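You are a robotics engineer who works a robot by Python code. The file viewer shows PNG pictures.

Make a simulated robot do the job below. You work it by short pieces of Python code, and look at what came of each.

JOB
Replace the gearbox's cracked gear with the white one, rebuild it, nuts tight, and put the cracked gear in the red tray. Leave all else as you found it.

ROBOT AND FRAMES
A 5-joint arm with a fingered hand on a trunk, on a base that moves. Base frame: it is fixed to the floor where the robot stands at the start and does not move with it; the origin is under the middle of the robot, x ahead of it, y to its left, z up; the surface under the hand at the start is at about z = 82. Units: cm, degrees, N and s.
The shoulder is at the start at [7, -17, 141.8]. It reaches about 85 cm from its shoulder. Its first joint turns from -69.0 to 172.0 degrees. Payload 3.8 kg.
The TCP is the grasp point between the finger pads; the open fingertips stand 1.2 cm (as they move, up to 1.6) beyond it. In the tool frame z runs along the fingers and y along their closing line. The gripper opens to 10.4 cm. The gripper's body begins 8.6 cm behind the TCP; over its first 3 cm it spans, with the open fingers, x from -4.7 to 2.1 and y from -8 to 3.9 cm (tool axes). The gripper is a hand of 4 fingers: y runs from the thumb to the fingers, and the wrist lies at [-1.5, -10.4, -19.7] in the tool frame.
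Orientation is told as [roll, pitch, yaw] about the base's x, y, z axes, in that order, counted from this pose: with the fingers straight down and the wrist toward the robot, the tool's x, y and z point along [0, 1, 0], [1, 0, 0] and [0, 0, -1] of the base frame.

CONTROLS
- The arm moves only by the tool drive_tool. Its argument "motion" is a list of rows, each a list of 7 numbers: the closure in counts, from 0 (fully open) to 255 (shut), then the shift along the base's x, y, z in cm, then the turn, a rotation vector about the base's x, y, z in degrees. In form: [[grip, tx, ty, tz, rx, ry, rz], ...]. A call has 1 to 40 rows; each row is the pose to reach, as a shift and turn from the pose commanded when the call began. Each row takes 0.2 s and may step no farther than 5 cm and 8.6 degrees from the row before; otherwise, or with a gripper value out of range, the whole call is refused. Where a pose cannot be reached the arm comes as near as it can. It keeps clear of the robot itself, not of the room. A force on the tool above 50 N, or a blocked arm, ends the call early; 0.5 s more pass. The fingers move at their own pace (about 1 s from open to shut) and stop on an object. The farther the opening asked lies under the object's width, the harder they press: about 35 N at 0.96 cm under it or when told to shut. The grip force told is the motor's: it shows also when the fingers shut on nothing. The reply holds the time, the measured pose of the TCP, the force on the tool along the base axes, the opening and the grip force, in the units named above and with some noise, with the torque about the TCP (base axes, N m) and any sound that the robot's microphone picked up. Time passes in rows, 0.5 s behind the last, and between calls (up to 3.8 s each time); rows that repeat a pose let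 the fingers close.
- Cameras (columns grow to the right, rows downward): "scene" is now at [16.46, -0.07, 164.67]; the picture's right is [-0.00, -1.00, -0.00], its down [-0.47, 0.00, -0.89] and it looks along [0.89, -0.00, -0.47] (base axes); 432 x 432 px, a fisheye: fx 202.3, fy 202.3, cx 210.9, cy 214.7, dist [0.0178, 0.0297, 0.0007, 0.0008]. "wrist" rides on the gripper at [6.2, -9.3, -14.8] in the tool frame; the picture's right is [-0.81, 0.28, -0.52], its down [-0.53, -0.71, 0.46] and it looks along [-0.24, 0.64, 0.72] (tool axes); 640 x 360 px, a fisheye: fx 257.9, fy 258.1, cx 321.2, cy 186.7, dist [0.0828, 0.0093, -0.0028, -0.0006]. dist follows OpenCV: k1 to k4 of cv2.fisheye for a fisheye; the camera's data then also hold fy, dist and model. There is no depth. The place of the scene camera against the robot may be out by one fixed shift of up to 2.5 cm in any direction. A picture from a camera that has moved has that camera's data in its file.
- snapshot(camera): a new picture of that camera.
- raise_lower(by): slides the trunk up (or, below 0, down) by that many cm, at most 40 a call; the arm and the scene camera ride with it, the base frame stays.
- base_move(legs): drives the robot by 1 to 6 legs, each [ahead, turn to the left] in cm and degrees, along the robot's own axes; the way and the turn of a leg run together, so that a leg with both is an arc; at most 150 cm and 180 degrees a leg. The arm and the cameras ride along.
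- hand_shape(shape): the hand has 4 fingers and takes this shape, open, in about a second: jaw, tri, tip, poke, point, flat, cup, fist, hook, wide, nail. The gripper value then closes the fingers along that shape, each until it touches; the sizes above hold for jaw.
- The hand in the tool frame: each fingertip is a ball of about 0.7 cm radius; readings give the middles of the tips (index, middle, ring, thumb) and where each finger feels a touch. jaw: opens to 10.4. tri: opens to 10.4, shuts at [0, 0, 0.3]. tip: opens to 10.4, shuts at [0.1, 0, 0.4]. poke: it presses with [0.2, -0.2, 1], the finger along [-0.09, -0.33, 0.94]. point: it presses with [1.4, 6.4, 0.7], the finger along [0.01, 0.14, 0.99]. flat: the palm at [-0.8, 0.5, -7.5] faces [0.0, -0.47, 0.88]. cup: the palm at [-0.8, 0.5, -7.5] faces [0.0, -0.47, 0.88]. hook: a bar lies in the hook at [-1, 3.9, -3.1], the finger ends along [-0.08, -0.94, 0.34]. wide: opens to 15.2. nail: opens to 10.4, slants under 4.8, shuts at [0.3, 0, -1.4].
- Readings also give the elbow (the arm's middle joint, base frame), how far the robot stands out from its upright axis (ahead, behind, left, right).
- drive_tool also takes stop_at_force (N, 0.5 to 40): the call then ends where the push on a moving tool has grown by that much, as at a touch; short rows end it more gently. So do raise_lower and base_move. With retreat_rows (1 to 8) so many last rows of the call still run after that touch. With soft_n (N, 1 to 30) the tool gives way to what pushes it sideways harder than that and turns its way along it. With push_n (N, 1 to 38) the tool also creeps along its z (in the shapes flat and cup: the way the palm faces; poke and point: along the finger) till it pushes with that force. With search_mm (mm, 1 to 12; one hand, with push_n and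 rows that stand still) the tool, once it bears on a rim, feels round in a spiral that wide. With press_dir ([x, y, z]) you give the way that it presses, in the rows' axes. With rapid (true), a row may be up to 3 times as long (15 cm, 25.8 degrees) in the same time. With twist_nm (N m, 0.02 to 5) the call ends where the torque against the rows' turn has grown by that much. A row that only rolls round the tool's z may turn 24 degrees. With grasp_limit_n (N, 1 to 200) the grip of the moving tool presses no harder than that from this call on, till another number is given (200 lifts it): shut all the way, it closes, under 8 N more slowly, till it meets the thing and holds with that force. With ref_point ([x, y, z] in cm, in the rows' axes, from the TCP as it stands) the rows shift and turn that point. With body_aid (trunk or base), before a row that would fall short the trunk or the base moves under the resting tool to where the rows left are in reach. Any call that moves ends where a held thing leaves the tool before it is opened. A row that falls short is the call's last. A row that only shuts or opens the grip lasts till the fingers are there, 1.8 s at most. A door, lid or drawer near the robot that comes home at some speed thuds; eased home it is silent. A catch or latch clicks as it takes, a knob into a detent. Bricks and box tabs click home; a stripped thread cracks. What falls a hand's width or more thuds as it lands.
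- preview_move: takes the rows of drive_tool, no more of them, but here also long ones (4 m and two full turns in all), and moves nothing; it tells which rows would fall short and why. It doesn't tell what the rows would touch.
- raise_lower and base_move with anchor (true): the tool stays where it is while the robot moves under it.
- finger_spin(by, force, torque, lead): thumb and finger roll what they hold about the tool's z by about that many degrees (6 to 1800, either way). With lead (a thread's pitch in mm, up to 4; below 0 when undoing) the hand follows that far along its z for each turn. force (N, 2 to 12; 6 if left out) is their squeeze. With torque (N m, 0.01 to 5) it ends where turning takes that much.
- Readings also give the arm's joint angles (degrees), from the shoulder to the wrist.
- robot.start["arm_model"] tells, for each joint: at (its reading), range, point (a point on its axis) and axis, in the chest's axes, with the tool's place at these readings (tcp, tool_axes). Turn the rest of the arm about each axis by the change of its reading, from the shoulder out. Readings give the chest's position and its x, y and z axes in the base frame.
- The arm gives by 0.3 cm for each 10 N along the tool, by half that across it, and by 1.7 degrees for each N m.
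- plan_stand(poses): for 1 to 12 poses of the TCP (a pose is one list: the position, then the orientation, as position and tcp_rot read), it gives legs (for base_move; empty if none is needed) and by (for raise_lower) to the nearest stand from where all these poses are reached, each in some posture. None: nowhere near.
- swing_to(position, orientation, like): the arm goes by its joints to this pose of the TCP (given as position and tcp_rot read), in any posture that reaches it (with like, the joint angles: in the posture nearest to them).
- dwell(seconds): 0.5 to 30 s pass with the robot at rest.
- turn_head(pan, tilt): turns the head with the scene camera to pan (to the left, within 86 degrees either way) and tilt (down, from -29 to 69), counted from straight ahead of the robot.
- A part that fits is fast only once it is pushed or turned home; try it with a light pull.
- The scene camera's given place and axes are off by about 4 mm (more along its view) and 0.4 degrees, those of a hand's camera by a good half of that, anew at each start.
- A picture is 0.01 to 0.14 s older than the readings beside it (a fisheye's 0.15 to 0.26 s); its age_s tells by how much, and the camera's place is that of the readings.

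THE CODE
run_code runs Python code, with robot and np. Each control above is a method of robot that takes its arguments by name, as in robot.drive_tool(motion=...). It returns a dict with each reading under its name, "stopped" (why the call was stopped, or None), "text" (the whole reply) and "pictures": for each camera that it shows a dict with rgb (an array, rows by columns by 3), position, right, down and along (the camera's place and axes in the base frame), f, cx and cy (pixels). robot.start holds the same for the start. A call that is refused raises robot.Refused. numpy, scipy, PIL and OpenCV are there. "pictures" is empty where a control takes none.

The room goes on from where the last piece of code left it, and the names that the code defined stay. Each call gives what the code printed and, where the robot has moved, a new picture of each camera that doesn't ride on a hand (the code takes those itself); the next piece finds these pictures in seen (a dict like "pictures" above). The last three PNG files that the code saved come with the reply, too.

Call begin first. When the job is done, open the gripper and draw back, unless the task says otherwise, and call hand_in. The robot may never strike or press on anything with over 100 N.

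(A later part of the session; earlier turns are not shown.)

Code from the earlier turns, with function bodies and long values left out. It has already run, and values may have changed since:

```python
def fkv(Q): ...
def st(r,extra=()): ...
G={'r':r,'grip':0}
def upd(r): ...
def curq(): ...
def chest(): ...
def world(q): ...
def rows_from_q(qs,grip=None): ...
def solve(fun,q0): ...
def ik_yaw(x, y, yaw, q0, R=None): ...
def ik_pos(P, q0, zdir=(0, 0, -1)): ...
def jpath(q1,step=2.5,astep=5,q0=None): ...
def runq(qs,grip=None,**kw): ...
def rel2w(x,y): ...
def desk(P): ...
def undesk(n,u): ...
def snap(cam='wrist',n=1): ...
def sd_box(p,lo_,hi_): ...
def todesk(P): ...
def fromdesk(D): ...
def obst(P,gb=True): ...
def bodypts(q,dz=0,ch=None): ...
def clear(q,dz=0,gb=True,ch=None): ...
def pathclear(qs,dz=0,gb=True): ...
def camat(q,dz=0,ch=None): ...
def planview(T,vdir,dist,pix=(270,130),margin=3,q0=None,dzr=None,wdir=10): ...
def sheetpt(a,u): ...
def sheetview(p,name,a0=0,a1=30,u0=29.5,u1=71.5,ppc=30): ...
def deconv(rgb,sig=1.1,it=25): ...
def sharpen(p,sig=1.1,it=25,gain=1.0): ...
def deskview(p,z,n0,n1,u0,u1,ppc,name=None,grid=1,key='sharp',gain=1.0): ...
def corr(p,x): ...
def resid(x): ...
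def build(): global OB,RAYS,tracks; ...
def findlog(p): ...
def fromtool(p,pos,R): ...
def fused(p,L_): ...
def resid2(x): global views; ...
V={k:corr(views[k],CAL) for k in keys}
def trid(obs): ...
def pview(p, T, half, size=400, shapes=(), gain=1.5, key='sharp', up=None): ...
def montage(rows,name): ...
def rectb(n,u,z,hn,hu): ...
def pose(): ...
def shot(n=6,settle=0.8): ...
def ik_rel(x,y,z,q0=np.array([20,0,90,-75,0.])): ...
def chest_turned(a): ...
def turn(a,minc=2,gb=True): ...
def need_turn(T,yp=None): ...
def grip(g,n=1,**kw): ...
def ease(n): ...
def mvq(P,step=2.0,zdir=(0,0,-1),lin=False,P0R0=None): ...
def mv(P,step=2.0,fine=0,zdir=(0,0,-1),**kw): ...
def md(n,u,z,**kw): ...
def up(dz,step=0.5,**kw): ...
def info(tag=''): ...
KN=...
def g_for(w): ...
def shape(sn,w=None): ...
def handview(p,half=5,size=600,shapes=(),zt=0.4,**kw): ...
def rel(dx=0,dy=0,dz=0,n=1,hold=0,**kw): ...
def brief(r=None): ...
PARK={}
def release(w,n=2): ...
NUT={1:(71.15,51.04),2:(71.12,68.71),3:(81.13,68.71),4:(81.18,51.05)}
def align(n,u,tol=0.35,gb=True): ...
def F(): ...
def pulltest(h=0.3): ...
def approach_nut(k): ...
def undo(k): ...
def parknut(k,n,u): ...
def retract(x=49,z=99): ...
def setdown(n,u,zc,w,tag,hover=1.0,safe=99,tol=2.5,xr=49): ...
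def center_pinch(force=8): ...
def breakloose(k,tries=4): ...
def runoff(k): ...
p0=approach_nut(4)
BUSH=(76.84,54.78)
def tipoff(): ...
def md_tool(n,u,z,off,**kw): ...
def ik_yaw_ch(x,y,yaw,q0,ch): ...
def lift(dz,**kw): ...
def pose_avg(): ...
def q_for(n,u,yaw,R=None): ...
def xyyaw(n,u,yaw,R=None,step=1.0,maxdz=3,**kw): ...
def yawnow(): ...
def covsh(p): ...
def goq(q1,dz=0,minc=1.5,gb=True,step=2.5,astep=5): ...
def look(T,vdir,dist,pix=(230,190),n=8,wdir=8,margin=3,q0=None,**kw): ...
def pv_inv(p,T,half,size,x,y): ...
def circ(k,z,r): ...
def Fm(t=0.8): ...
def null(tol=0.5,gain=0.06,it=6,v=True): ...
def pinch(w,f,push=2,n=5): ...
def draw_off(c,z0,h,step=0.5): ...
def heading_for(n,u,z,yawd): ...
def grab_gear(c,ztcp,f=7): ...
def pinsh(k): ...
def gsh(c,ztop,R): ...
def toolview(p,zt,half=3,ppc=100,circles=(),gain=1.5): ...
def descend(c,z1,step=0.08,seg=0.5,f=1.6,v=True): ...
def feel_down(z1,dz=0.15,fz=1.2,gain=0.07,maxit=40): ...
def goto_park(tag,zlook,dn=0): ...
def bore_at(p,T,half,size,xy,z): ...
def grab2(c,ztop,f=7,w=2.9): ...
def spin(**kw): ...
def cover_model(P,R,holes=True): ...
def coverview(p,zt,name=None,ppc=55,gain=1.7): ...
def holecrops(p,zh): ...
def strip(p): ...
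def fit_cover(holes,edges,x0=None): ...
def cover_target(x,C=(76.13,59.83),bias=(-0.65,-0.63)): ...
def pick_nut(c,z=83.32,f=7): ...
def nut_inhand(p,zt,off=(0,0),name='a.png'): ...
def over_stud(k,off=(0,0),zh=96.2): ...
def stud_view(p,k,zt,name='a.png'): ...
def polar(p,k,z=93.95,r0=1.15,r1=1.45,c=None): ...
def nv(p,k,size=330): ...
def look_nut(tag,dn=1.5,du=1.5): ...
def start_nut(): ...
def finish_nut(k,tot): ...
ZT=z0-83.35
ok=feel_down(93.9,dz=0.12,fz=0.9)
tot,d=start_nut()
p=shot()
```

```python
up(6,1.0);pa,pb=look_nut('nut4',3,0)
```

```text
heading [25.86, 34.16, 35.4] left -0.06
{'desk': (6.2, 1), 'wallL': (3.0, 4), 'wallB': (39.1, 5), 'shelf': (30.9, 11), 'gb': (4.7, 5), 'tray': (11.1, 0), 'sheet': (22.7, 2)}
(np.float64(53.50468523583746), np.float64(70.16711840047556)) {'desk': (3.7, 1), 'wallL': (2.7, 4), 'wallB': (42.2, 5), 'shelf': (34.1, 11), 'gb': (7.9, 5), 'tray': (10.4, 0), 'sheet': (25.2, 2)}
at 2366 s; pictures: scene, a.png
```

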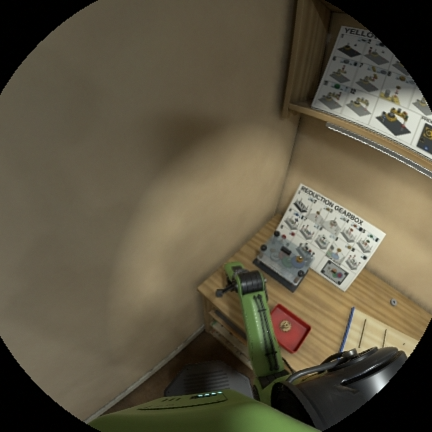

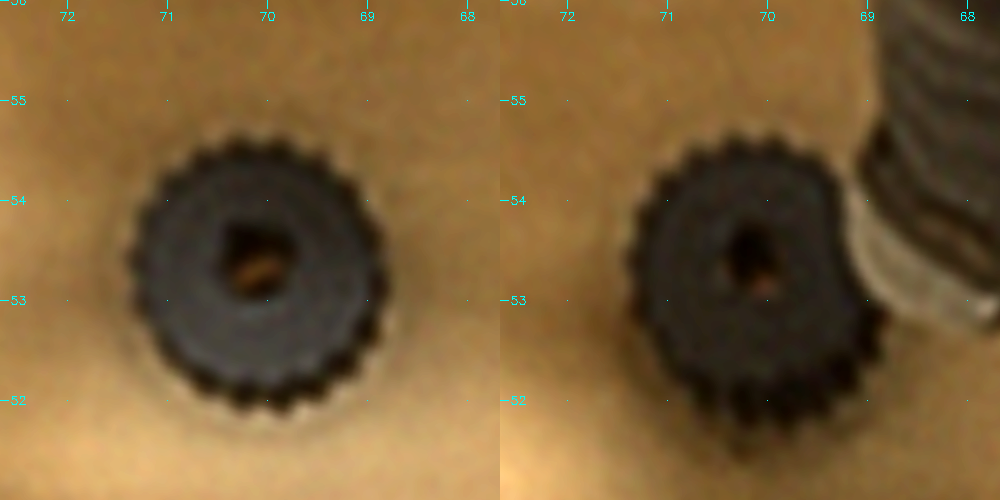

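```python
p,z0=pick_nut((53.4,70.1),f=6);ZT=z0-83.35
nut_inhand(p,ZT)
```

```text
[53.39 70.17 84.76] F [-0.3, 0.3, -0.5] T [-0.02, 0.03, -0.02] w 3.88 gf 0.2 None {}
[53.44 70.13 83.34] F [0.16, 0.2, 0.24] T [-0.02, 0.01, 0.03] w 3.88 gf 0.0 None {}
[53.44 70.13 83.34] F [-0.07, -0.21, -0.45] T [-0.04, 0.01, 0.01] w 2.39 gf 6.0 [[-0.05, 1.31, 0.44], None, None, [-0.03, -1.21, 0.34]] {}
pinch centre [53.46 70.15 83.34] tips [[0.02, 1.86, 0.42], [0.05, -1.82, 0.22]]
[53.45 70.12 85.34] F [-0.01, -0.24, -0.32] T [0.04, -0.01, -0.02] w 2.42 gf 6.1 [[0.03, 1.28, 0.35], None, None, [-0.04, -1.21, 0.3]] {}
[[0.02, 1.86, 0.42], [-1.01, -0.31, -5.97], [-2.56, -0.51, -6.6], [0.03, -1.78, 0.15]]
at 2380 s; pictures: scene, a.png
```

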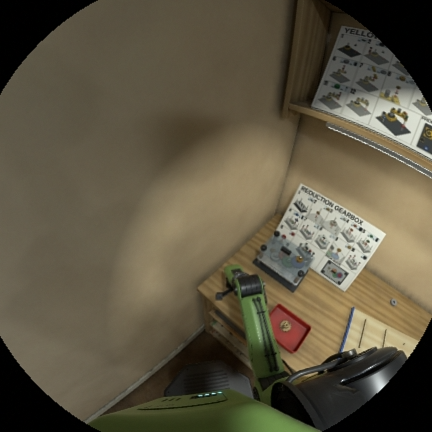

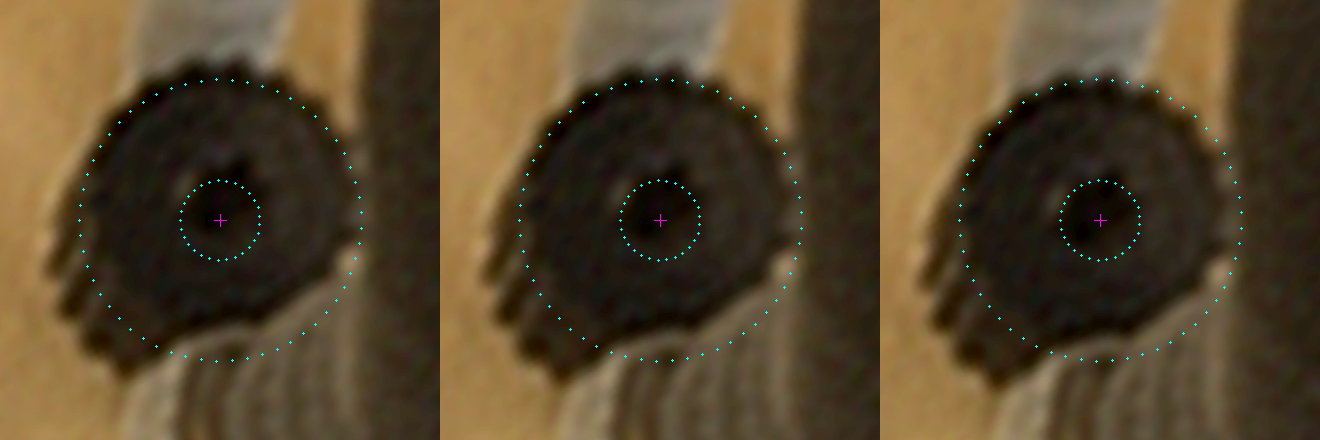

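```python
OFF=(0.0,0.04)
p=over_stud(4,OFF);stud_view(p,4,ZT)
```

```text
TURN NOT CLEAR {'desk': (15.7, 12), 'wallL': (1.0, 4), 'wallB': (30.3, 5), 'shelf': (21.4, 8), 'gb': (3.2, 1), 'tray': (12.8, 0), 'sheet': (19.5, 2)}
Traceback (most recent call last):
  File "code163", line 2, in <module>
    p=over_stud(4,OFF);stud_view(p,4,ZT)
  File "code141", line 2, in over_stud
    up(99.5-pose()[0][2],2);retract(49,99.5);align(*NUT[k])
                                             ~~~~~^^^^^^^^^
  File "code39", line 11, in align
    if turn(a,gb=gb) is None: raise RuntimeError('turn')
                              ^^^^^^^^^^^^^^^^^^^^^^^^^^
RuntimeError: turn
at 2383 s; pictures: scene
```

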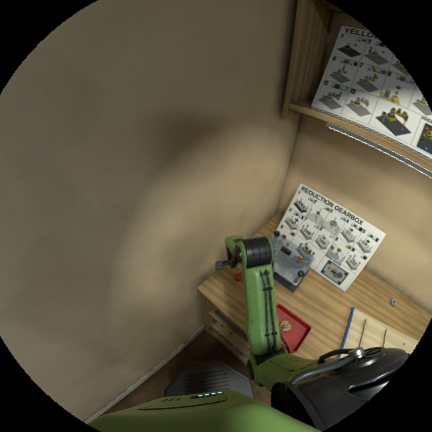

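```python
brief();retract(45,99.5);brief();align(*NUT[4])
md_tool(*NUT[4],99.5,OFF);md_tool(*NUT[4],96.2,OFF,step=1,fine=2,stop_at_force=4);brief();print(clear(curq()))
p=shot();stud_view(p,4,ZT)
```

```text
[54.49 71.81 99.53] F [0.4, -0.7, -0.4] T [-0.01, -0.01, 0.0] w 2.42 gf 5.5 [[0.0, 1.33, 0.43], None, None, [0.07, -1.23, 0.29]] {}
[52.21 68.37 99.45] F [0.2, -0.5, 0.6] T [0.01, -0.01, -0.02] w 2.42 gf 6.0 [[0.04, 1.38, 0.4], None, None, [-0.01, -1.2, 0.33]] {}
heading [26.3, 33.96, 2.6] left -0.06
[81.1  51.03 96.17] F [-0.3, 0.0, 0.3] T [-0.01, 0.01, -0.01] w 2.42 gf 5.8 [[0.04, 1.27, 0.44], None, None, [-0.04, -1.19, 0.19]] {}
{'desk': (12.8, 1), 'wallL': (23.1, 9), 'wallB': (13.9, 5), 'shelf': (11.3, 11), 'gb': (-0.1, 0), 'tray': (16.5, 0), 'sheet': (3.6, 2)}
at 2396 s; pictures: scene, a.png
```

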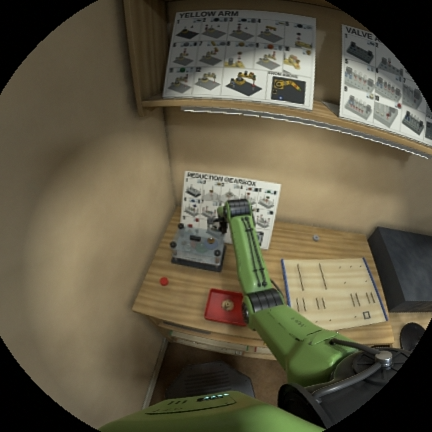

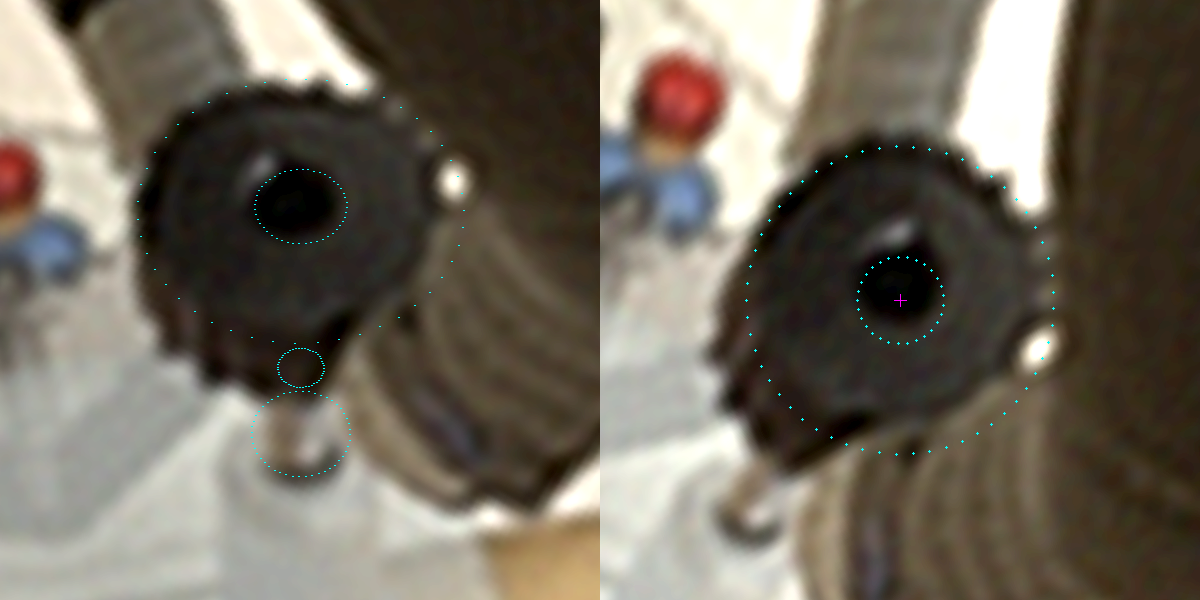

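```python
md(81.13,51.03,95.3,step=0.4,fine=2,stop_at_force=3);brief()
ok=feel_down(93.9,dz=0.12,fz=0.9);print(ok);brief();print(G['r']['fingertips'])
p=shot();stud_view(p,4,ZT)
```

```text
[81.11 51.05 95.3 ] F [-0.24, 0.45, -0.02] T [0.01, 0.02, 0.03] w 2.42 gf 6.1 [[-0.05, 1.3, 0.38], None, None, [0.06, -1.26, 0.32]] {}
   [81.1  51.06 95.28] [-0.04  0.04  0.08] 2.42
   [81.15 51.04 95.22] [-0.27  0.18  0.05] 2.42
   [81.1  51.03 95.05] [ 0.08 -0.1   0.18] 2.42
   [81.12 50.95 94.94] [ 0.23  0.13 -0.04] 2.42
   [81.12 51.02 94.88] [ 0.07  0.17 -0.18] 2.42
   [81.13 51.01 94.79] [ 0.05  0.17 -0.23] 2.21
   [81.15 51.06 94.62] [ 0.03  0.32 -0.43] 1.97
   [81.11 50.98 94.5 ] [-0.21  0.12 -0.07] 1.99
   [81.14 51.01 94.38] [ 0.1   0.07 -0.3 ] 1.98
   [81.19 51.02 94.26] [-0.58 -0.95 -0.19] 1.97
   [81.15 50.96 94.22] [ 0.5  -0.01  1.62] 1.97
   [81.14 50.95 94.22] [0.73 0.33 1.17] 1.97
False
[81.14 50.95 94.22] F [0.72, 0.36, 1.17] T [-0.03, 0.0, 0.03] w 1.97 gf 5.9 [[-0.08, 1.32, 0.36], None, None, [-0.08, -1.19, 0.23]] {}
[[0.09, 1.52, 0.34], [-1.01, -0.31, -5.97], [-2.56, -0.51, -6.6], [0.04, -1.61, 0.21]]
at 2416 s; pictures: scene, a.png
```

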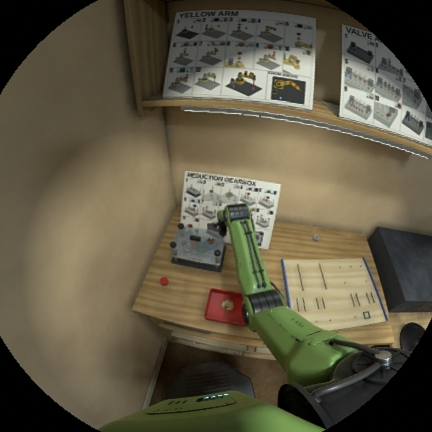

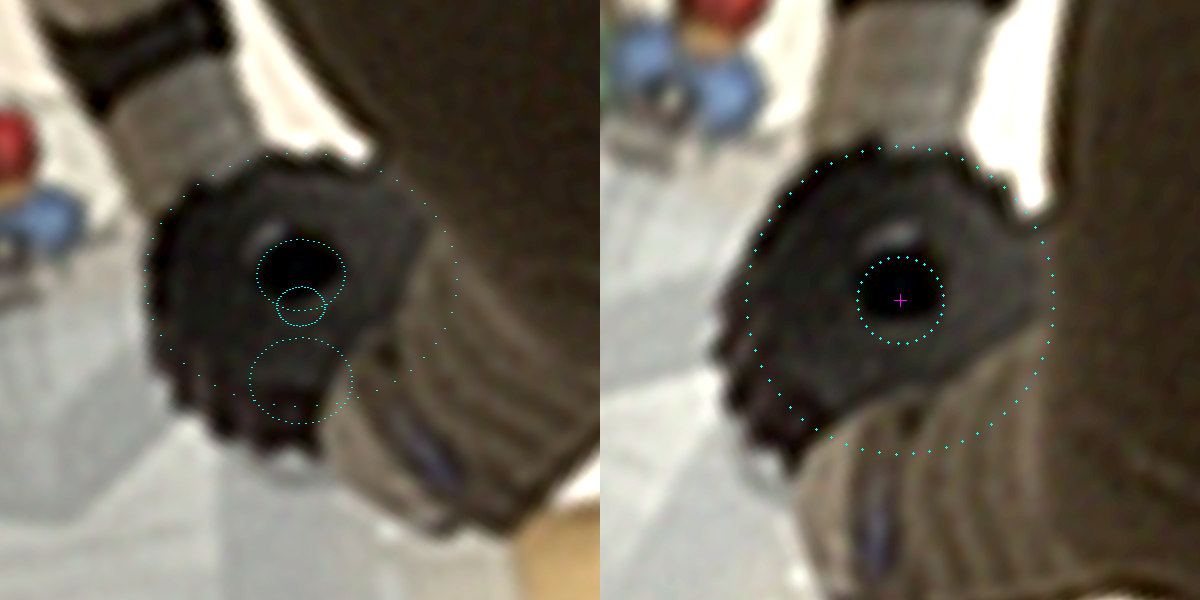

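```python
rel(dz=0.04,hold=1);release(3.6);md(81.17,51.03,94.26,step=0.1,fine=2);brief()
center_pinch(6);null(it=2,gain=0.04)
tot,d=start_nut();print(tot,d)
p=shot();stud_view(p,4,ZT)
```

```text
[81.05 51.07 94.09] F [0.1, -0.5, -0.4] T [0.01, 0.02, 0.02] w 3.86 gf 0.0 None {}
[81.08 51.08 94.09] F [0.57, -0.28, 0.14] T [-0.04, 0.02, 0.0] w 2.51 gf 6.0 [[0.01, 1.38, 0.41], None, None, [0.11, -1.29, 0.17]] {}
pinch centre [81.11 51.09 94.09] tips [[0.06, 1.81, 0.41], [0.0, -1.74, 0.14]]
  null [81.08 51.08 94.09] [ 0.57 -0.2   0.15]
  null [81.08 51.08 94.09] [ 0.72 -0.16  0.11]
spin {'by': 390, 'force': 5} rolled 387.0 strokes 10 stop: None z 94.36 w 3.31 gf 0.1 {}
pull: dF [-0.07  0.64 -3.61] dz 0.1 touch [[-0.07, 1.27, 0.44], None, None, [0.1, -1.26, 0.3]] [[0.01, 1.3, 0.37], None, None, [0.14, -1.27, 0.3]]
[81.27 51.03 94.06] F [-0.31, 0.22, 0.11] T [-0.01, 0.01, 0.03] w 2.36 gf 7.1 [[0.01, 1.26, 0.35], None, None, [0.17, -1.32, 0.29]] {}
387.0 -3.61
at 2455 s; pictures: scene, a.png
```

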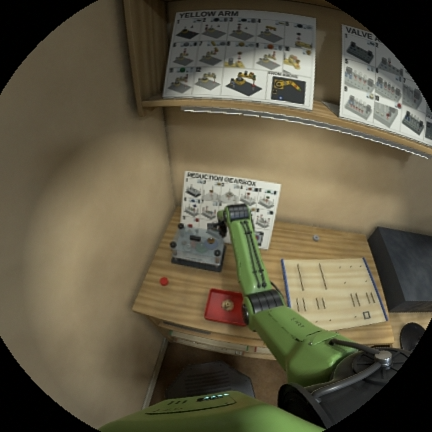

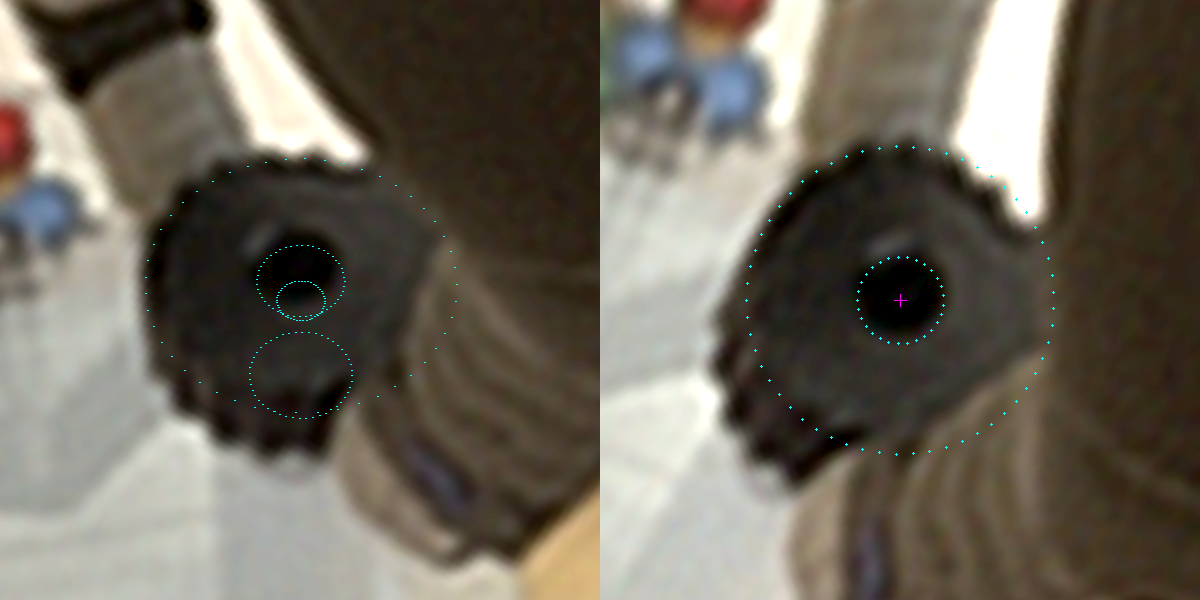

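```python
seq4=finish_nut(4,tot)
```

```text
null [81.27 51.03 94.06] [-0.32  0.04 -0.01]
spin {'by': 390, 'force': 5} rolled 388.0 strokes 10 stop: None z 94.0 w 3.1 gf 0.1 {}
spin {'by': 390, 'force': 5} rolled 279.0 strokes 7 stop: it turns too hard, or the strokes slip, at about 0.18 N m z 94.01 w 3.17 gf 0.0 {}
total 1054.0
spin {'by': 60, 'force': 12} rolled 37.0 strokes 2 stop: it turns too hard, or the strokes slip, at about 0.22 N m z 94.01 w 3.12 gf 0.1 {}
spin {'by': 60, 'force': 12} rolled 38.0 strokes 2 stop: it turns too hard, or the strokes slip, at about 0.24 N m z 94.06 w 3.34 gf 0.0 {}
spin {'by': 60, 'force': 12} rolled 37.0 strokes 2 stop: it turns too hard, or the strokes slip, at about 0.22 N m z 94.07 w 3.24 gf 0.1 {}
[81.22 51.03 94.  ] F [0.06, 0.18, 0.25] T [0.01, 0.0, 0.04] w 3.98 gf 0.1 None {}
at 2525 s; pictures: scene, a.png
```

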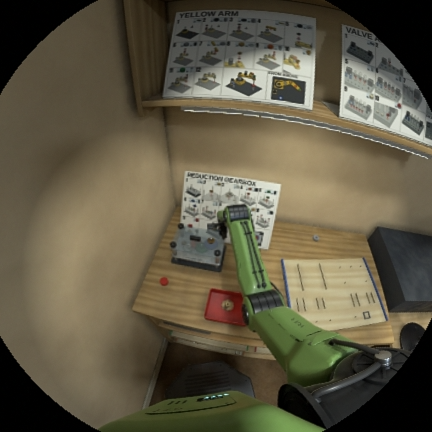

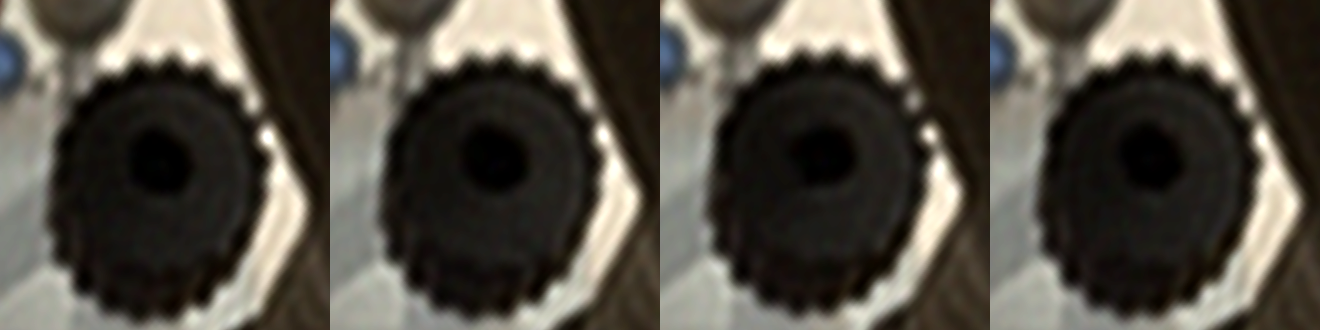

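```python
up(2,0.7);md(*todesk(p0['P']),fine=2);pn4=shot()
T=(*NUT[4],93.5);sh=[(*NUT[4],93.95,1.3)]
T1=(*NUT[1],93.5);sh1=[(*NUT[1],93.95,1.3)]
montage([[pview(q_,T,2.2,500,sh,gain=1.8) for q_ in (p0,pn4)],[pview(q_,T1,2.2,500,sh1,gain=1.8) for q_ in (p0,pn4)]],'a.png')
```

```text
at 2529 s; pictures: scene, a.png
```

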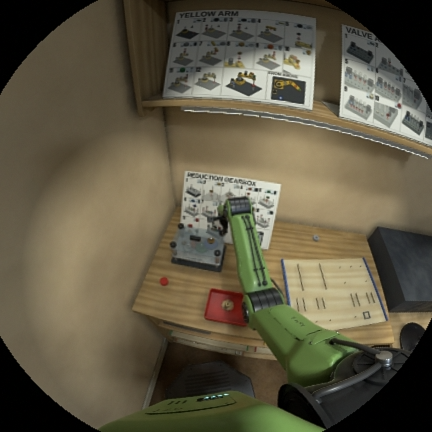

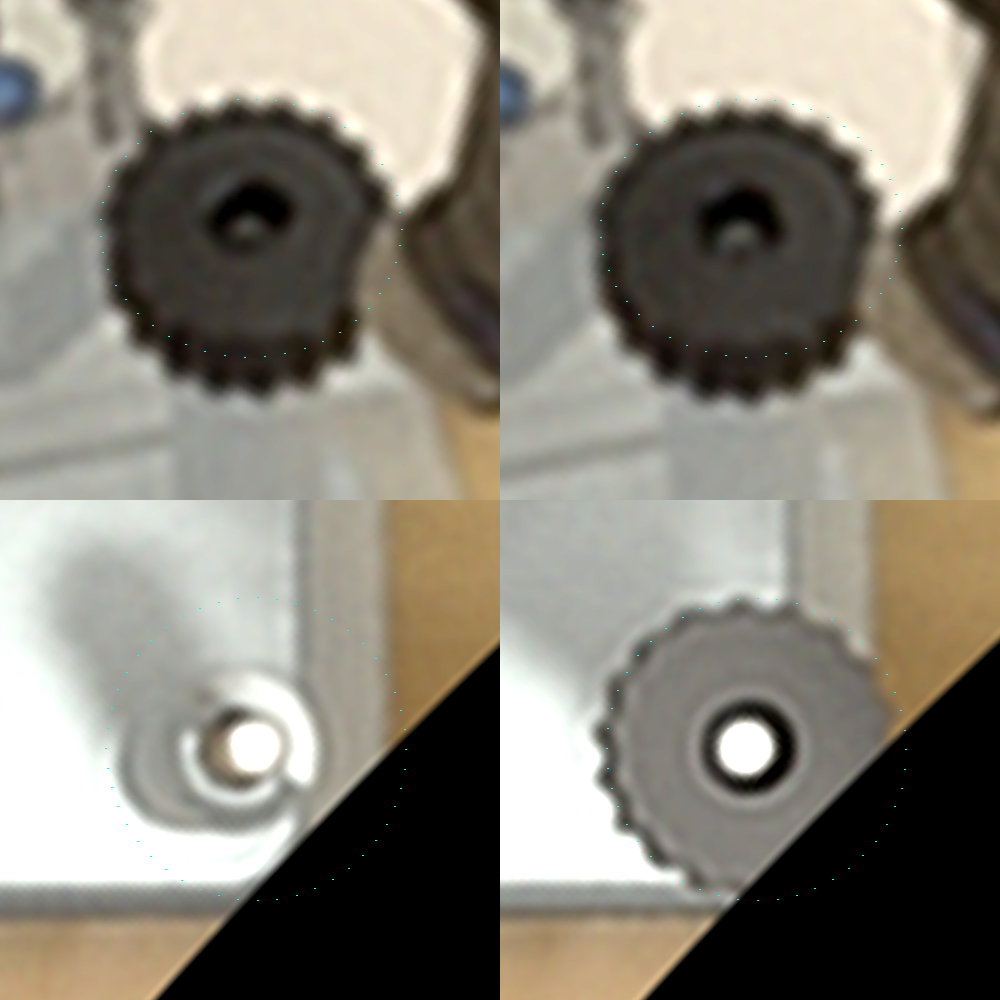

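```python
up(3,1);md(75,50,100);align(*NUT[1]);grip(g_for(3.9))
md(*NUT[1],99);md(71.17,51.04,96,step=1,fine=2,stop_at_force=4);md(71.17,51.04,94.0,step=0.3,fine=2,stop_at_force=3);brief()
s=[shot()]
center_pinch(6);null(it=2,gain=0.04)
for i in range(2):
    r=spin(by=60,force=12);release(3.9);s.append(shot())
montage([[nv(q_,1) for q_ in s]],'a.png')
up(6,1.0);brief()
```

```text
heading [26.08, 34.11, 6.0] left 0.01
[71.25 50.98 94.03] F [-0.3, -0.4, -0.1] T [0.0, -0.04, -0.01] w 3.98 gf 0.1 None {}
[71.27 50.97 94.06] F [-0.3, -0.61, -0.43] T [0.01, -0.02, 0.02] w 2.24 gf 6.3 [[-0.01, 1.27, 0.41], None, None, [0.04, -1.25, 0.28]] {}
pinch centre [71.24 50.95 94.06] tips [[0.01, 1.77, 0.39], [-0.05, -1.93, 0.27]]
  null [71.24 50.95 94.02] [-0.51 -0.39 -0.02]
  null [71.24 50.95 94.02] [-0.38 -0.25  0.05]
spin {'by': 60, 'force': 12} rolled 41.0 strokes 2 stop: it turns too hard, or the strokes slip, at about 0.18 N m z 93.96 w 3.28 gf 0.0 {}
spin {'by': 60, 'force': 12} rolled 41.0 strokes 2 stop: it turns too hard, or the strokes slip, at about 0.18 N m z 93.95 w 3.15 gf 0.0 {}
[ 71.15  51.   100.05] F [0.5, 0.1, -0.3] T [0.02, -0.03, -0.01] w 3.7 gf 0.1 None {}
at 2568 s; pictures: scene, a.png
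```

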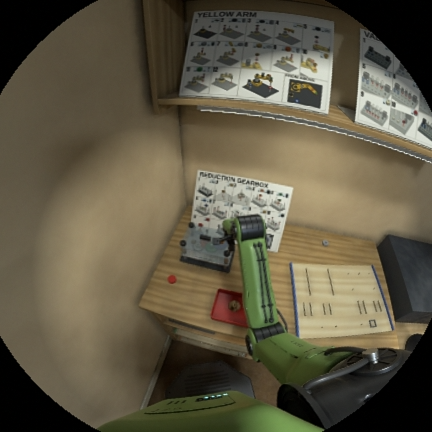

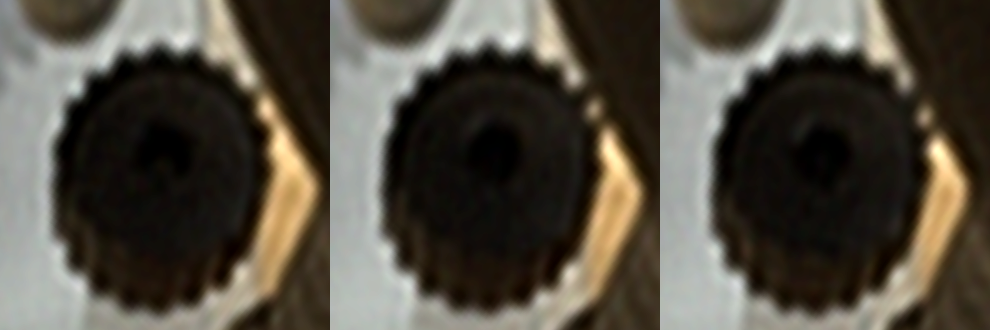

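```python
retract(46,101);shape('tri',4.6)
c=PARK['pulley']['c'];align(*c,tol=1.0);md(c[0],c[1],97,stop_at_force=8);print(clear(curq()))
md(c[0]+0.5,c[1]-2.5,88.5,fine=1,stop_at_force=6);pa=shot();print(clear(curq()))
md(c[0],c[1],86.5,fine=1,stop_at_force=6);pb=shot();print(clear(curq()))
montage([[deskview(q_,83.45,c[0]-2.5,c[0]+2.5,c[1]-2.5,c[1]+2.5,100,gain=1.8) for q_ in (pa,pb)]],'a.png');print(c,G['r']['fingertips'])
```

```text
heading [26.1, 33.86, 29.5] left 0.08
{'desk': (13.7, 1), 'wallL': (2.6, 4), 'wallB': (35.6, 5), 'shelf': (24.1, 11), 'gb': (2.7, 2), 'tray': (14.0, 12), 'sheet': (23.0, 2)}
{'desk': (5.2, 1), 'wallL': (5.4, 4), 'wallB': (35.0, 5), 'shelf': (28.8, 11), 'gb': (0.5, 5), 'tray': (9.1, 0), 'sheet': (18.5, 2)}
{'desk': (3.2, 1), 'wallL': (2.7, 4), 'wallB': (35.7, 5), 'shelf': (30.2, 11), 'gb': (1.5, 5), 'tray': (11.0, 0), 'sheet': (18.6, 2)}
(np.float64(59.76358266000468), np.float64(70.37053256487813)) [[0.8, 3.05, 0.35], [-0.95, 2.95, 0.46], [-2.51, -0.67, -5.52], [0.04, -3.09, 0.34]]
at 2588 s; pictures: scene, a.png
```

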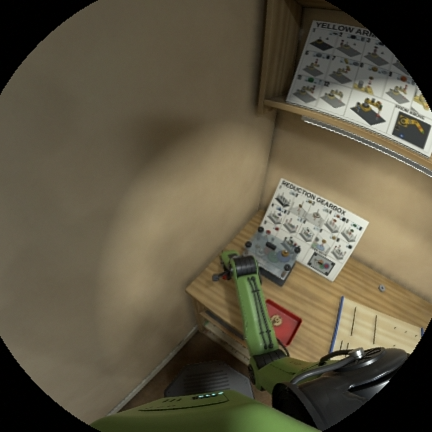

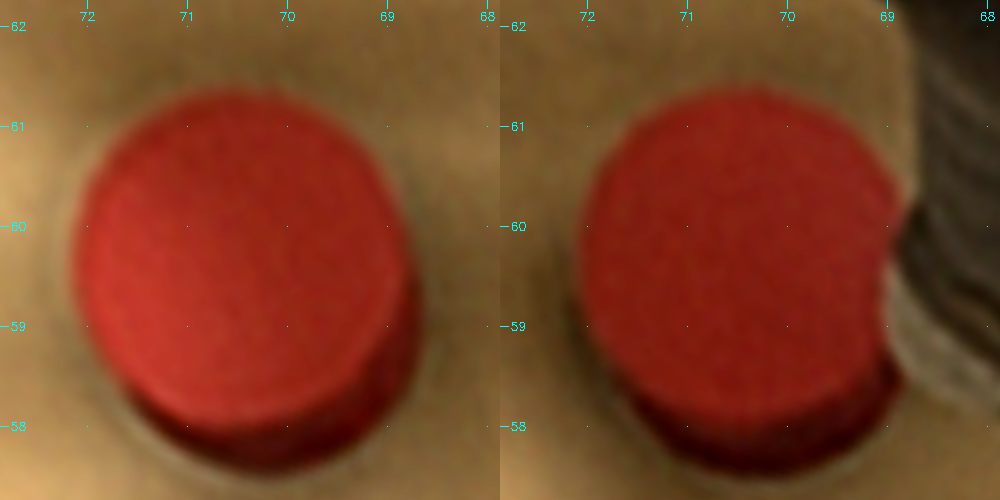

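```python
PO=(0,0.1);cp=(59.69,70.42)
md_tool(*cp,84.9,PO,step=0.6,fine=2,stop_at_force=3);brief()
r=md_tool(*cp,83.22,PO,step=0.15,fine=1,stop_at_force=2.5);print(r['stopped']);Fm();brief()
grip(g_for(1.5),3,grasp_limit_n=9);Fm();brief();print(G['r']['fingertips']);z0=pose()[0][2]
up(2,0.4);Fm(1.0);brief();print(G['r']['fingertips'])
p=shot();ZT=z0-83.45
montage([[toolview(p,z_,2.4,90,[(PO[0],PO[1],1.67)],gain=2.0) for z_ in (ZT+0.1,ZT,ZT-0.1)]],'a.png')
```

```text
[59.63 70.3  84.88] F [-0.1, -0.3, 1.4] T [-0.01, 0.0, -0.01] w 4.58 gf 0.1 None {}
None
[59.61 70.3  83.23] F [0.14, -0.45, 2.25] T [0.03, 0.02, 0.01] w 4.7 gf 0.0 [[1.29, 3.15, 1.16], [-1.32, 2.88, 1.16], None, [0.41, -3.53, 1.19]] {}
[59.55 70.27 83.19] F [0.2, 0.02, 1.98] T [-0.03, 0.0, -0.04] w 2.84 gf 9.0 [[0.67, 1.73, 0.32], [-0.68, 1.63, 0.32], None, [0.09, -1.74, 0.31]] {}
[[0.89, 2.0, 0.31], [-0.77, 2.02, 0.3], [-2.43, -0.61, -6.55], [0.02, -2.09, 0.26]]
[59.6  70.37 85.14] F [-0.14, -0.03, -0.24] T [0.02, 0.0, -0.01] w 2.83 gf 8.8 [[0.71, 1.58, 0.38], [-0.73, 1.59, 0.27], None, [0.0, -1.61, 0.09]] {}
[[0.89, 2.0, 0.31], [-0.84, 1.91, 0.27], [-2.53, -0.39, -6.56], [0.02, -2.09, 0.26]]
at 2602 s; pictures: scene, a.png
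```

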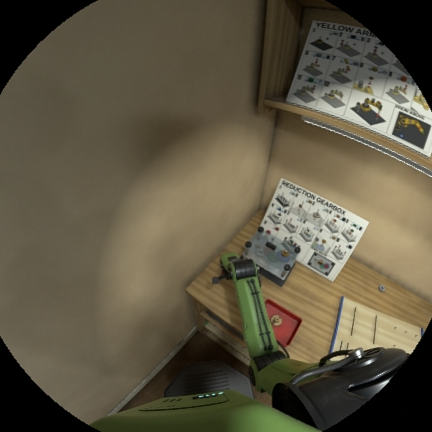

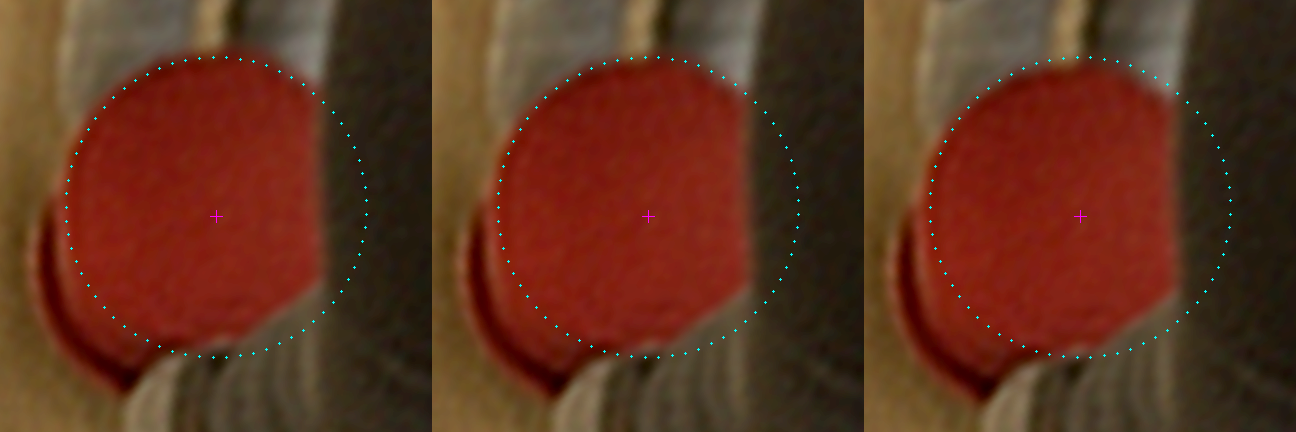

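```python
PO=(0.03,0.1)
up(99.5-pose()[0][2],1.5);retract(46,100);align(*BUSH)
md_tool(76.87,54.77,100,PO);md_tool(76.87,54.77,98.0,PO,step=1,fine=2,stop_at_force=4);brief()
p=shot()
def pul_view(p,name='a.png'):
    z=todesk(p['P'])[2];S=(76.86,54.77)
    a=pview(p,(*S,(94+z)/2),3.3,660,[(*S,94.55,0.5),(*S,93.4,1.35),(*S,z-ZT,1.67),(*S,z-ZT-1.4,1.67)],gain=1.6)
    b=toolview(p,ZT,2.2,75,[(PO[0],PO[1],1.67)],gain=2.0);b2=toolview(p,ZT+1.4,2.2,75,[(PO[0],PO[1],1.67)],gain=2.0)
    montage([[a,np.vstack([b[:330,:330],b2[:330,:330]])]],name)
pul_view(p)
```

```text
heading [26.15, 34.05, 7.0] left -0.1
[76.82 54.55 97.92] F [0.4, -1.0, 0.1] T [0.0, 0.02, -0.04] w 2.82 gf 9.1 [[0.71, 1.58, 0.17], [-0.78, 1.59, 0.33], None, [-0.01, -1.57, 0.1]] {}
at 2616 s; pictures: scene, a.png
```

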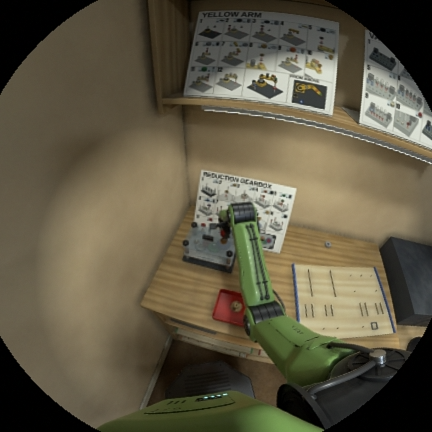

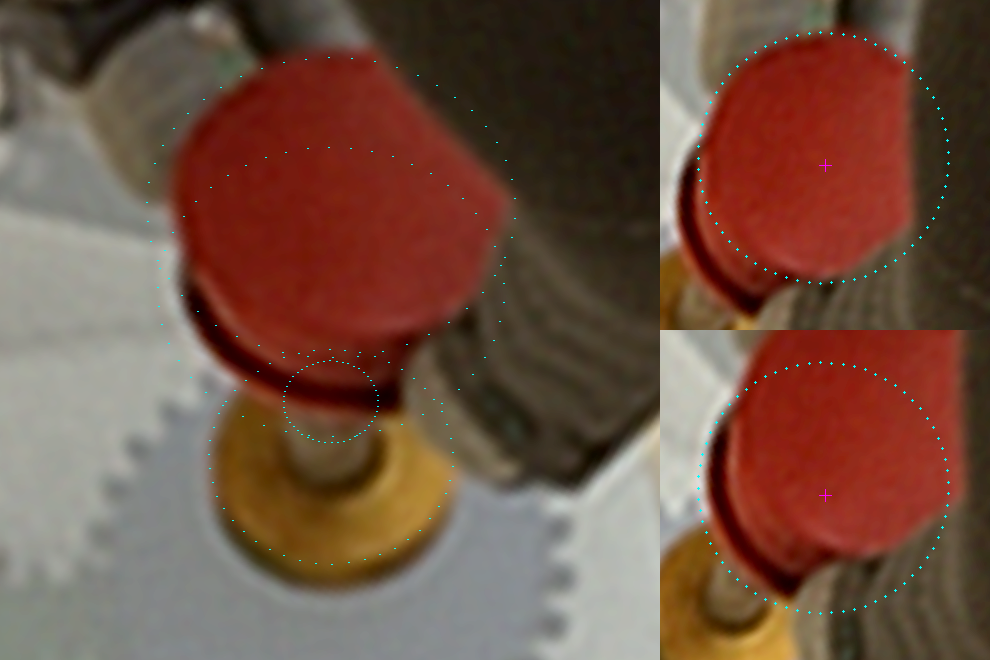

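```python
PO=(-0.02,0.12)
md_tool(76.87,54.78,96.9,PO,step=0.5,fine=3,stop_at_force=4);brief()
p=shot();pul_view(p)
```

```text
[76.79 54.71 96.94] F [-0.5, -0.7, 0.9] T [0.03, -0.04, -0.01] w 2.69 gf 9.0 [[0.69, 1.55, 0.32], [-0.69, 1.65, 0.28], None, [0.04, -1.68, 0.11]] {}
at 2622 s; pictures: scene, a.png
```

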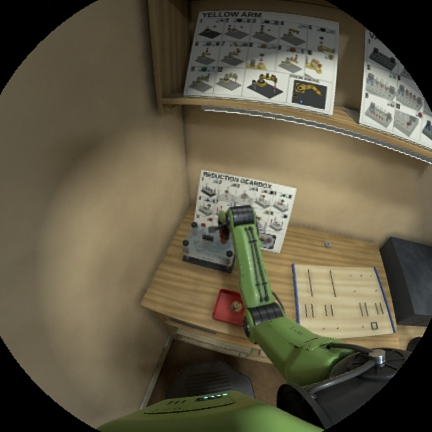

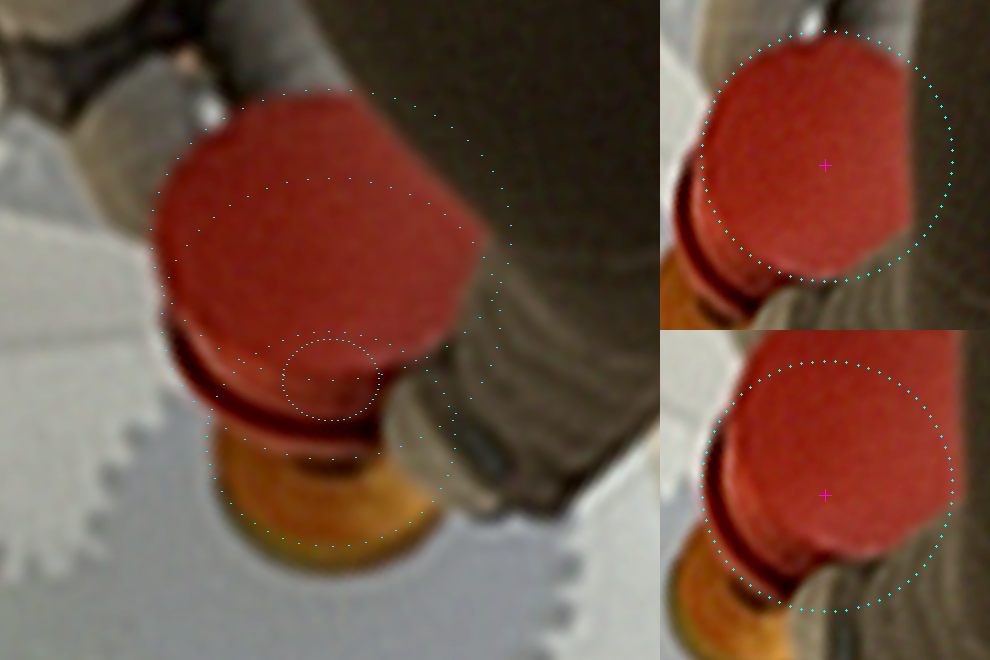

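```python
md(76.79,54.72,96.0,step=0.3,fine=2,stop_at_force=3);brief()
ok=feel_down(94.7,dz=0.1,fz=1.5);print(ok);brief();print(G['r']['fingertips'])
p=shot();pul_view(p)
```

```text
[76.73 54.71 96.07] F [-0.1, -0.5, -0.4] T [-0.01, 0.01, -0.01] w 2.66 gf 9.3 [[0.64, 1.64, 0.33], [-0.77, 1.52, 0.3], None, [0.0, -1.69, 0.09]] {}
   [76.72 54.69 96.07] [-0.11  0.22 -0.35] 2.66
   [76.78 54.67 95.99] [-0.11  0.09 -0.19] 2.66
   [76.78 54.67 96.  ] [ 0.12 -0.28 -0.18] 2.66
   [76.73 54.63 95.85] [-0.29 -0.19  0.06] 2.66
   [76.71 54.61 95.69] [ 0.09 -0.03 -0.03] 2.66
   [76.68 54.66 95.68] [ 0.5  -0.06  0.13] 2.77
   [76.79 54.67 95.48] [0.48 0.08 0.17] 2.67
   [76.77 54.6  95.36] [ 0.03  0.32 -0.13] 2.67
   [76.79 54.68 95.3 ] [-0.01 -0.22  0.12] 2.67
   [76.79 54.73 95.16] [ 0.05 -0.62 -0.03] 2.68
   [76.8  54.62 95.15] [ 0.32 -0.27  0.  ] 2.77
   [76.84 54.68 94.94] [0.2  0.16 0.05] 2.77
   [76.85 54.68 94.94] [0.21 0.67 0.28] 2.76
   [76.84 54.82 94.85] [-0.02 -0.26  0.03] 2.76
   [76.88 54.71 94.6 ] [ 1.27 -0.01 -0.98] 2.76
True
[76.88 54.71 94.6 ] F [1.26, 0.14, -0.98] T [0.01, -0.07, 0.01] w 2.76 gf 9.1 [[0.69, 1.61, 0.25], [-0.69, 1.51, 0.43], None, [-0.01, -1.65, -0.03]] {}
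[[0.94, 1.96, 0.27], [-0.82, 1.92, 0.32], [-2.53, -0.39, -6.56], [-0.07, -2.03, 0.25]]
at 2647 s; pictures: scene, a.png
```

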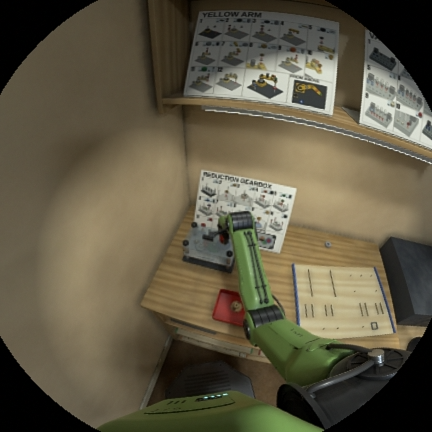

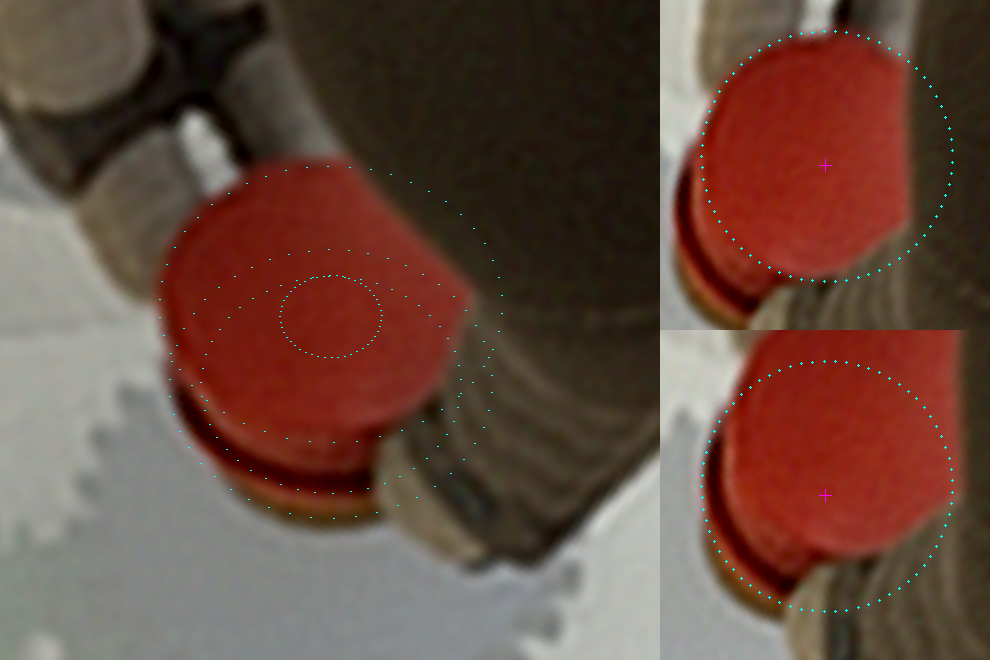

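```python
for i in range(10):
    r=rel(dz=-0.08,n=1,hold=2,stop_at_force=12);ex={k:r[k] for k in r if k not in KN and k!='touch' and not k.startswith('joints allow')}
    f=Fm(0.6);print(todesk(pose()[0]).round(2),f.round(2),G['r']['grip_width'],[t and t[2] for t in G['r']['touch']],r['stopped'],ex)
    if f[2]>9: break
p=shot();pul_view(p)
```

```text
[76.85 54.69 94.58] [1.96 0.11 0.32] 2.71 [0.31, 0.37, None, 0.0] None {}
[76.79 54.66 94.65] [2.66 0.19 2.7 ] 2.55 [0.43, 0.51, None, -0.05] None {}
[76.84 54.64 94.62] [2.33 0.61 3.18] 2.75 [0.47, 0.48, None, -0.03] None {}
[76.84 54.64 94.6 ] [2.9  0.17 3.93] 2.75 [0.56, 0.46, None, -0.02] None {}
[76.85 54.65 94.56] [ 2.51 -0.36  5.12] 2.8 [0.46, 0.55, None, 0.18] None {}
[76.88 54.66 94.59] [ 2.55 -0.37  5.4 ] 2.81 [0.38, 0.47, None, 0.11] None {}
[76.88 54.69 94.61] [ 2.48 -0.14  6.48] 2.73 [0.36, 0.67, None, 0.1] None {}
[76.89 54.7  94.59] [ 2.1  -0.04  7.59] 2.68 [0.42, 0.57, None, 0.2] None {}
[76.93 54.65 94.56] [ 1.83 -0.53  9.45] 2.68 [0.47, 0.53, None, 0.2] None {}
at 2660 s; pictures: scene, a.png
```

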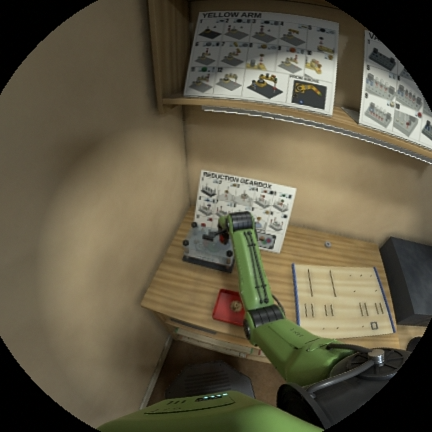

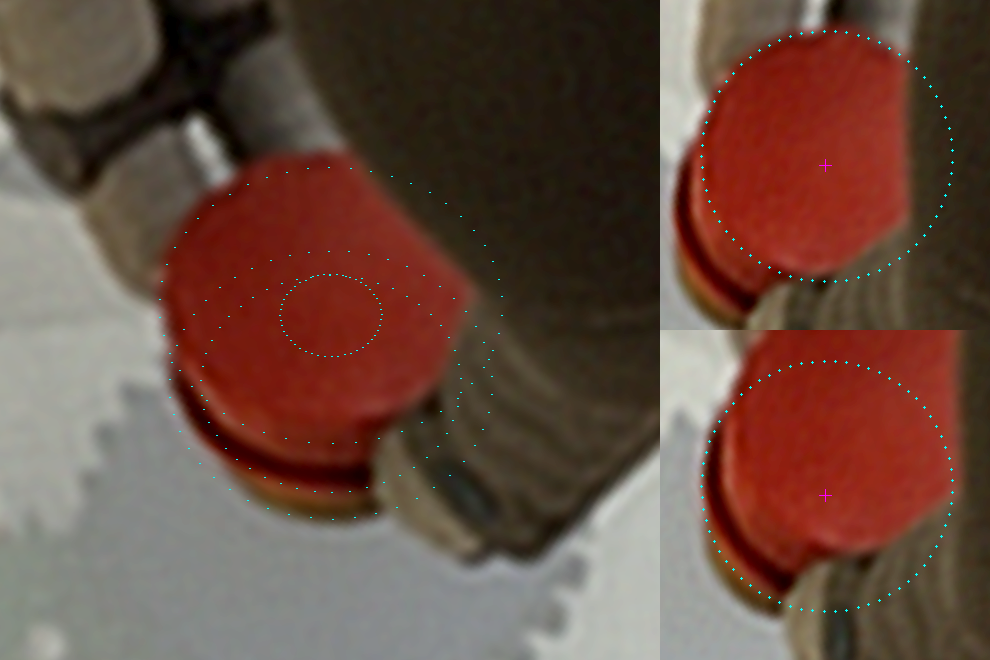

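```python
print([k for k in G])
for i in range(4):
    f=Fm(0.6)
    if f[2]<1.2: break
    rel(dz=min(0.2,f[2]*0.04),hold=1)
brief();release(4.6);brief();up(4,0.7)
for k in ('g1','g2','g3','m1','m2','m3','m4'):
    v=V[k];print(k,list(v.keys()),todesk(np.array(v['position'])).round(1))
```

```text
['r', 'grip', 'N1', 'N2', 'N3', 'N4']
[76.81 54.67 94.62] F [3.2, -1.0, 1.8] T [0.03, -0.16, 0.01] w 2.66 gf 9.2 [[0.74, 1.76, 0.45], [-0.68, 1.65, 0.52], None, [0.03, -1.7, -0.03]] {}
[76.78 54.6  94.58] F [-0.12, -0.24, 0.0] T [0.03, 0.03, 0.0] w 4.74 gf 0.0 None {}
g1 ['position', 'right', 'down', 'along', 'f', 'cx', 'cy', 'fy', 'dist', 'model', 'age_s', 'rgb', 'r', 'sharp'] [ 62.5  60.5 110.5]
g2 ['position', 'right', 'down', 'along', 'f', 'cx', 'cy', 'fy', 'dist', 'model', 'age_s', 'rgb', 'r', 'sharp'] [ 58.5  53.  100.6]
g3 ['position', 'right', 'down', 'along', 'f', 'cx', 'cy', 'fy', 'dist', 'model', 'age_s', 'rgb', 'r', 'sharp'] [ 68.9  43.8 102.4]
m1 ['position', 'right', 'down', 'along', 'f', 'cx', 'cy', 'fy', 'dist', 'model', 'age_s', 'rgb', 'r', 'sharp'] [ 69.7  23.6 112.7]
m2 ['position', 'right', 'down', 'along', 'f', 'cx', 'cy', 'fy', 'dist', 'model', 'age_s', 'rgb', 'r', 'sharp'] [ 70.2  43.5 108.5]
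m3 ['position', 'right', 'down', 'along', 'f', 'cx', 'cy', 'fy', 'dist', 'model', 'age_s', 'rgb', 'r', 'sharp'] [ 64.7  40.5 106.9]
m4 ['position', 'right', 'down', 'along', 'f', 'cx', 'cy', 'fy', 'dist', 'model', 'age_s', 'rgb', 'r', 'sharp'] [ 76.8  47.4 113.3]
at 2668 s; pictures: scene
```

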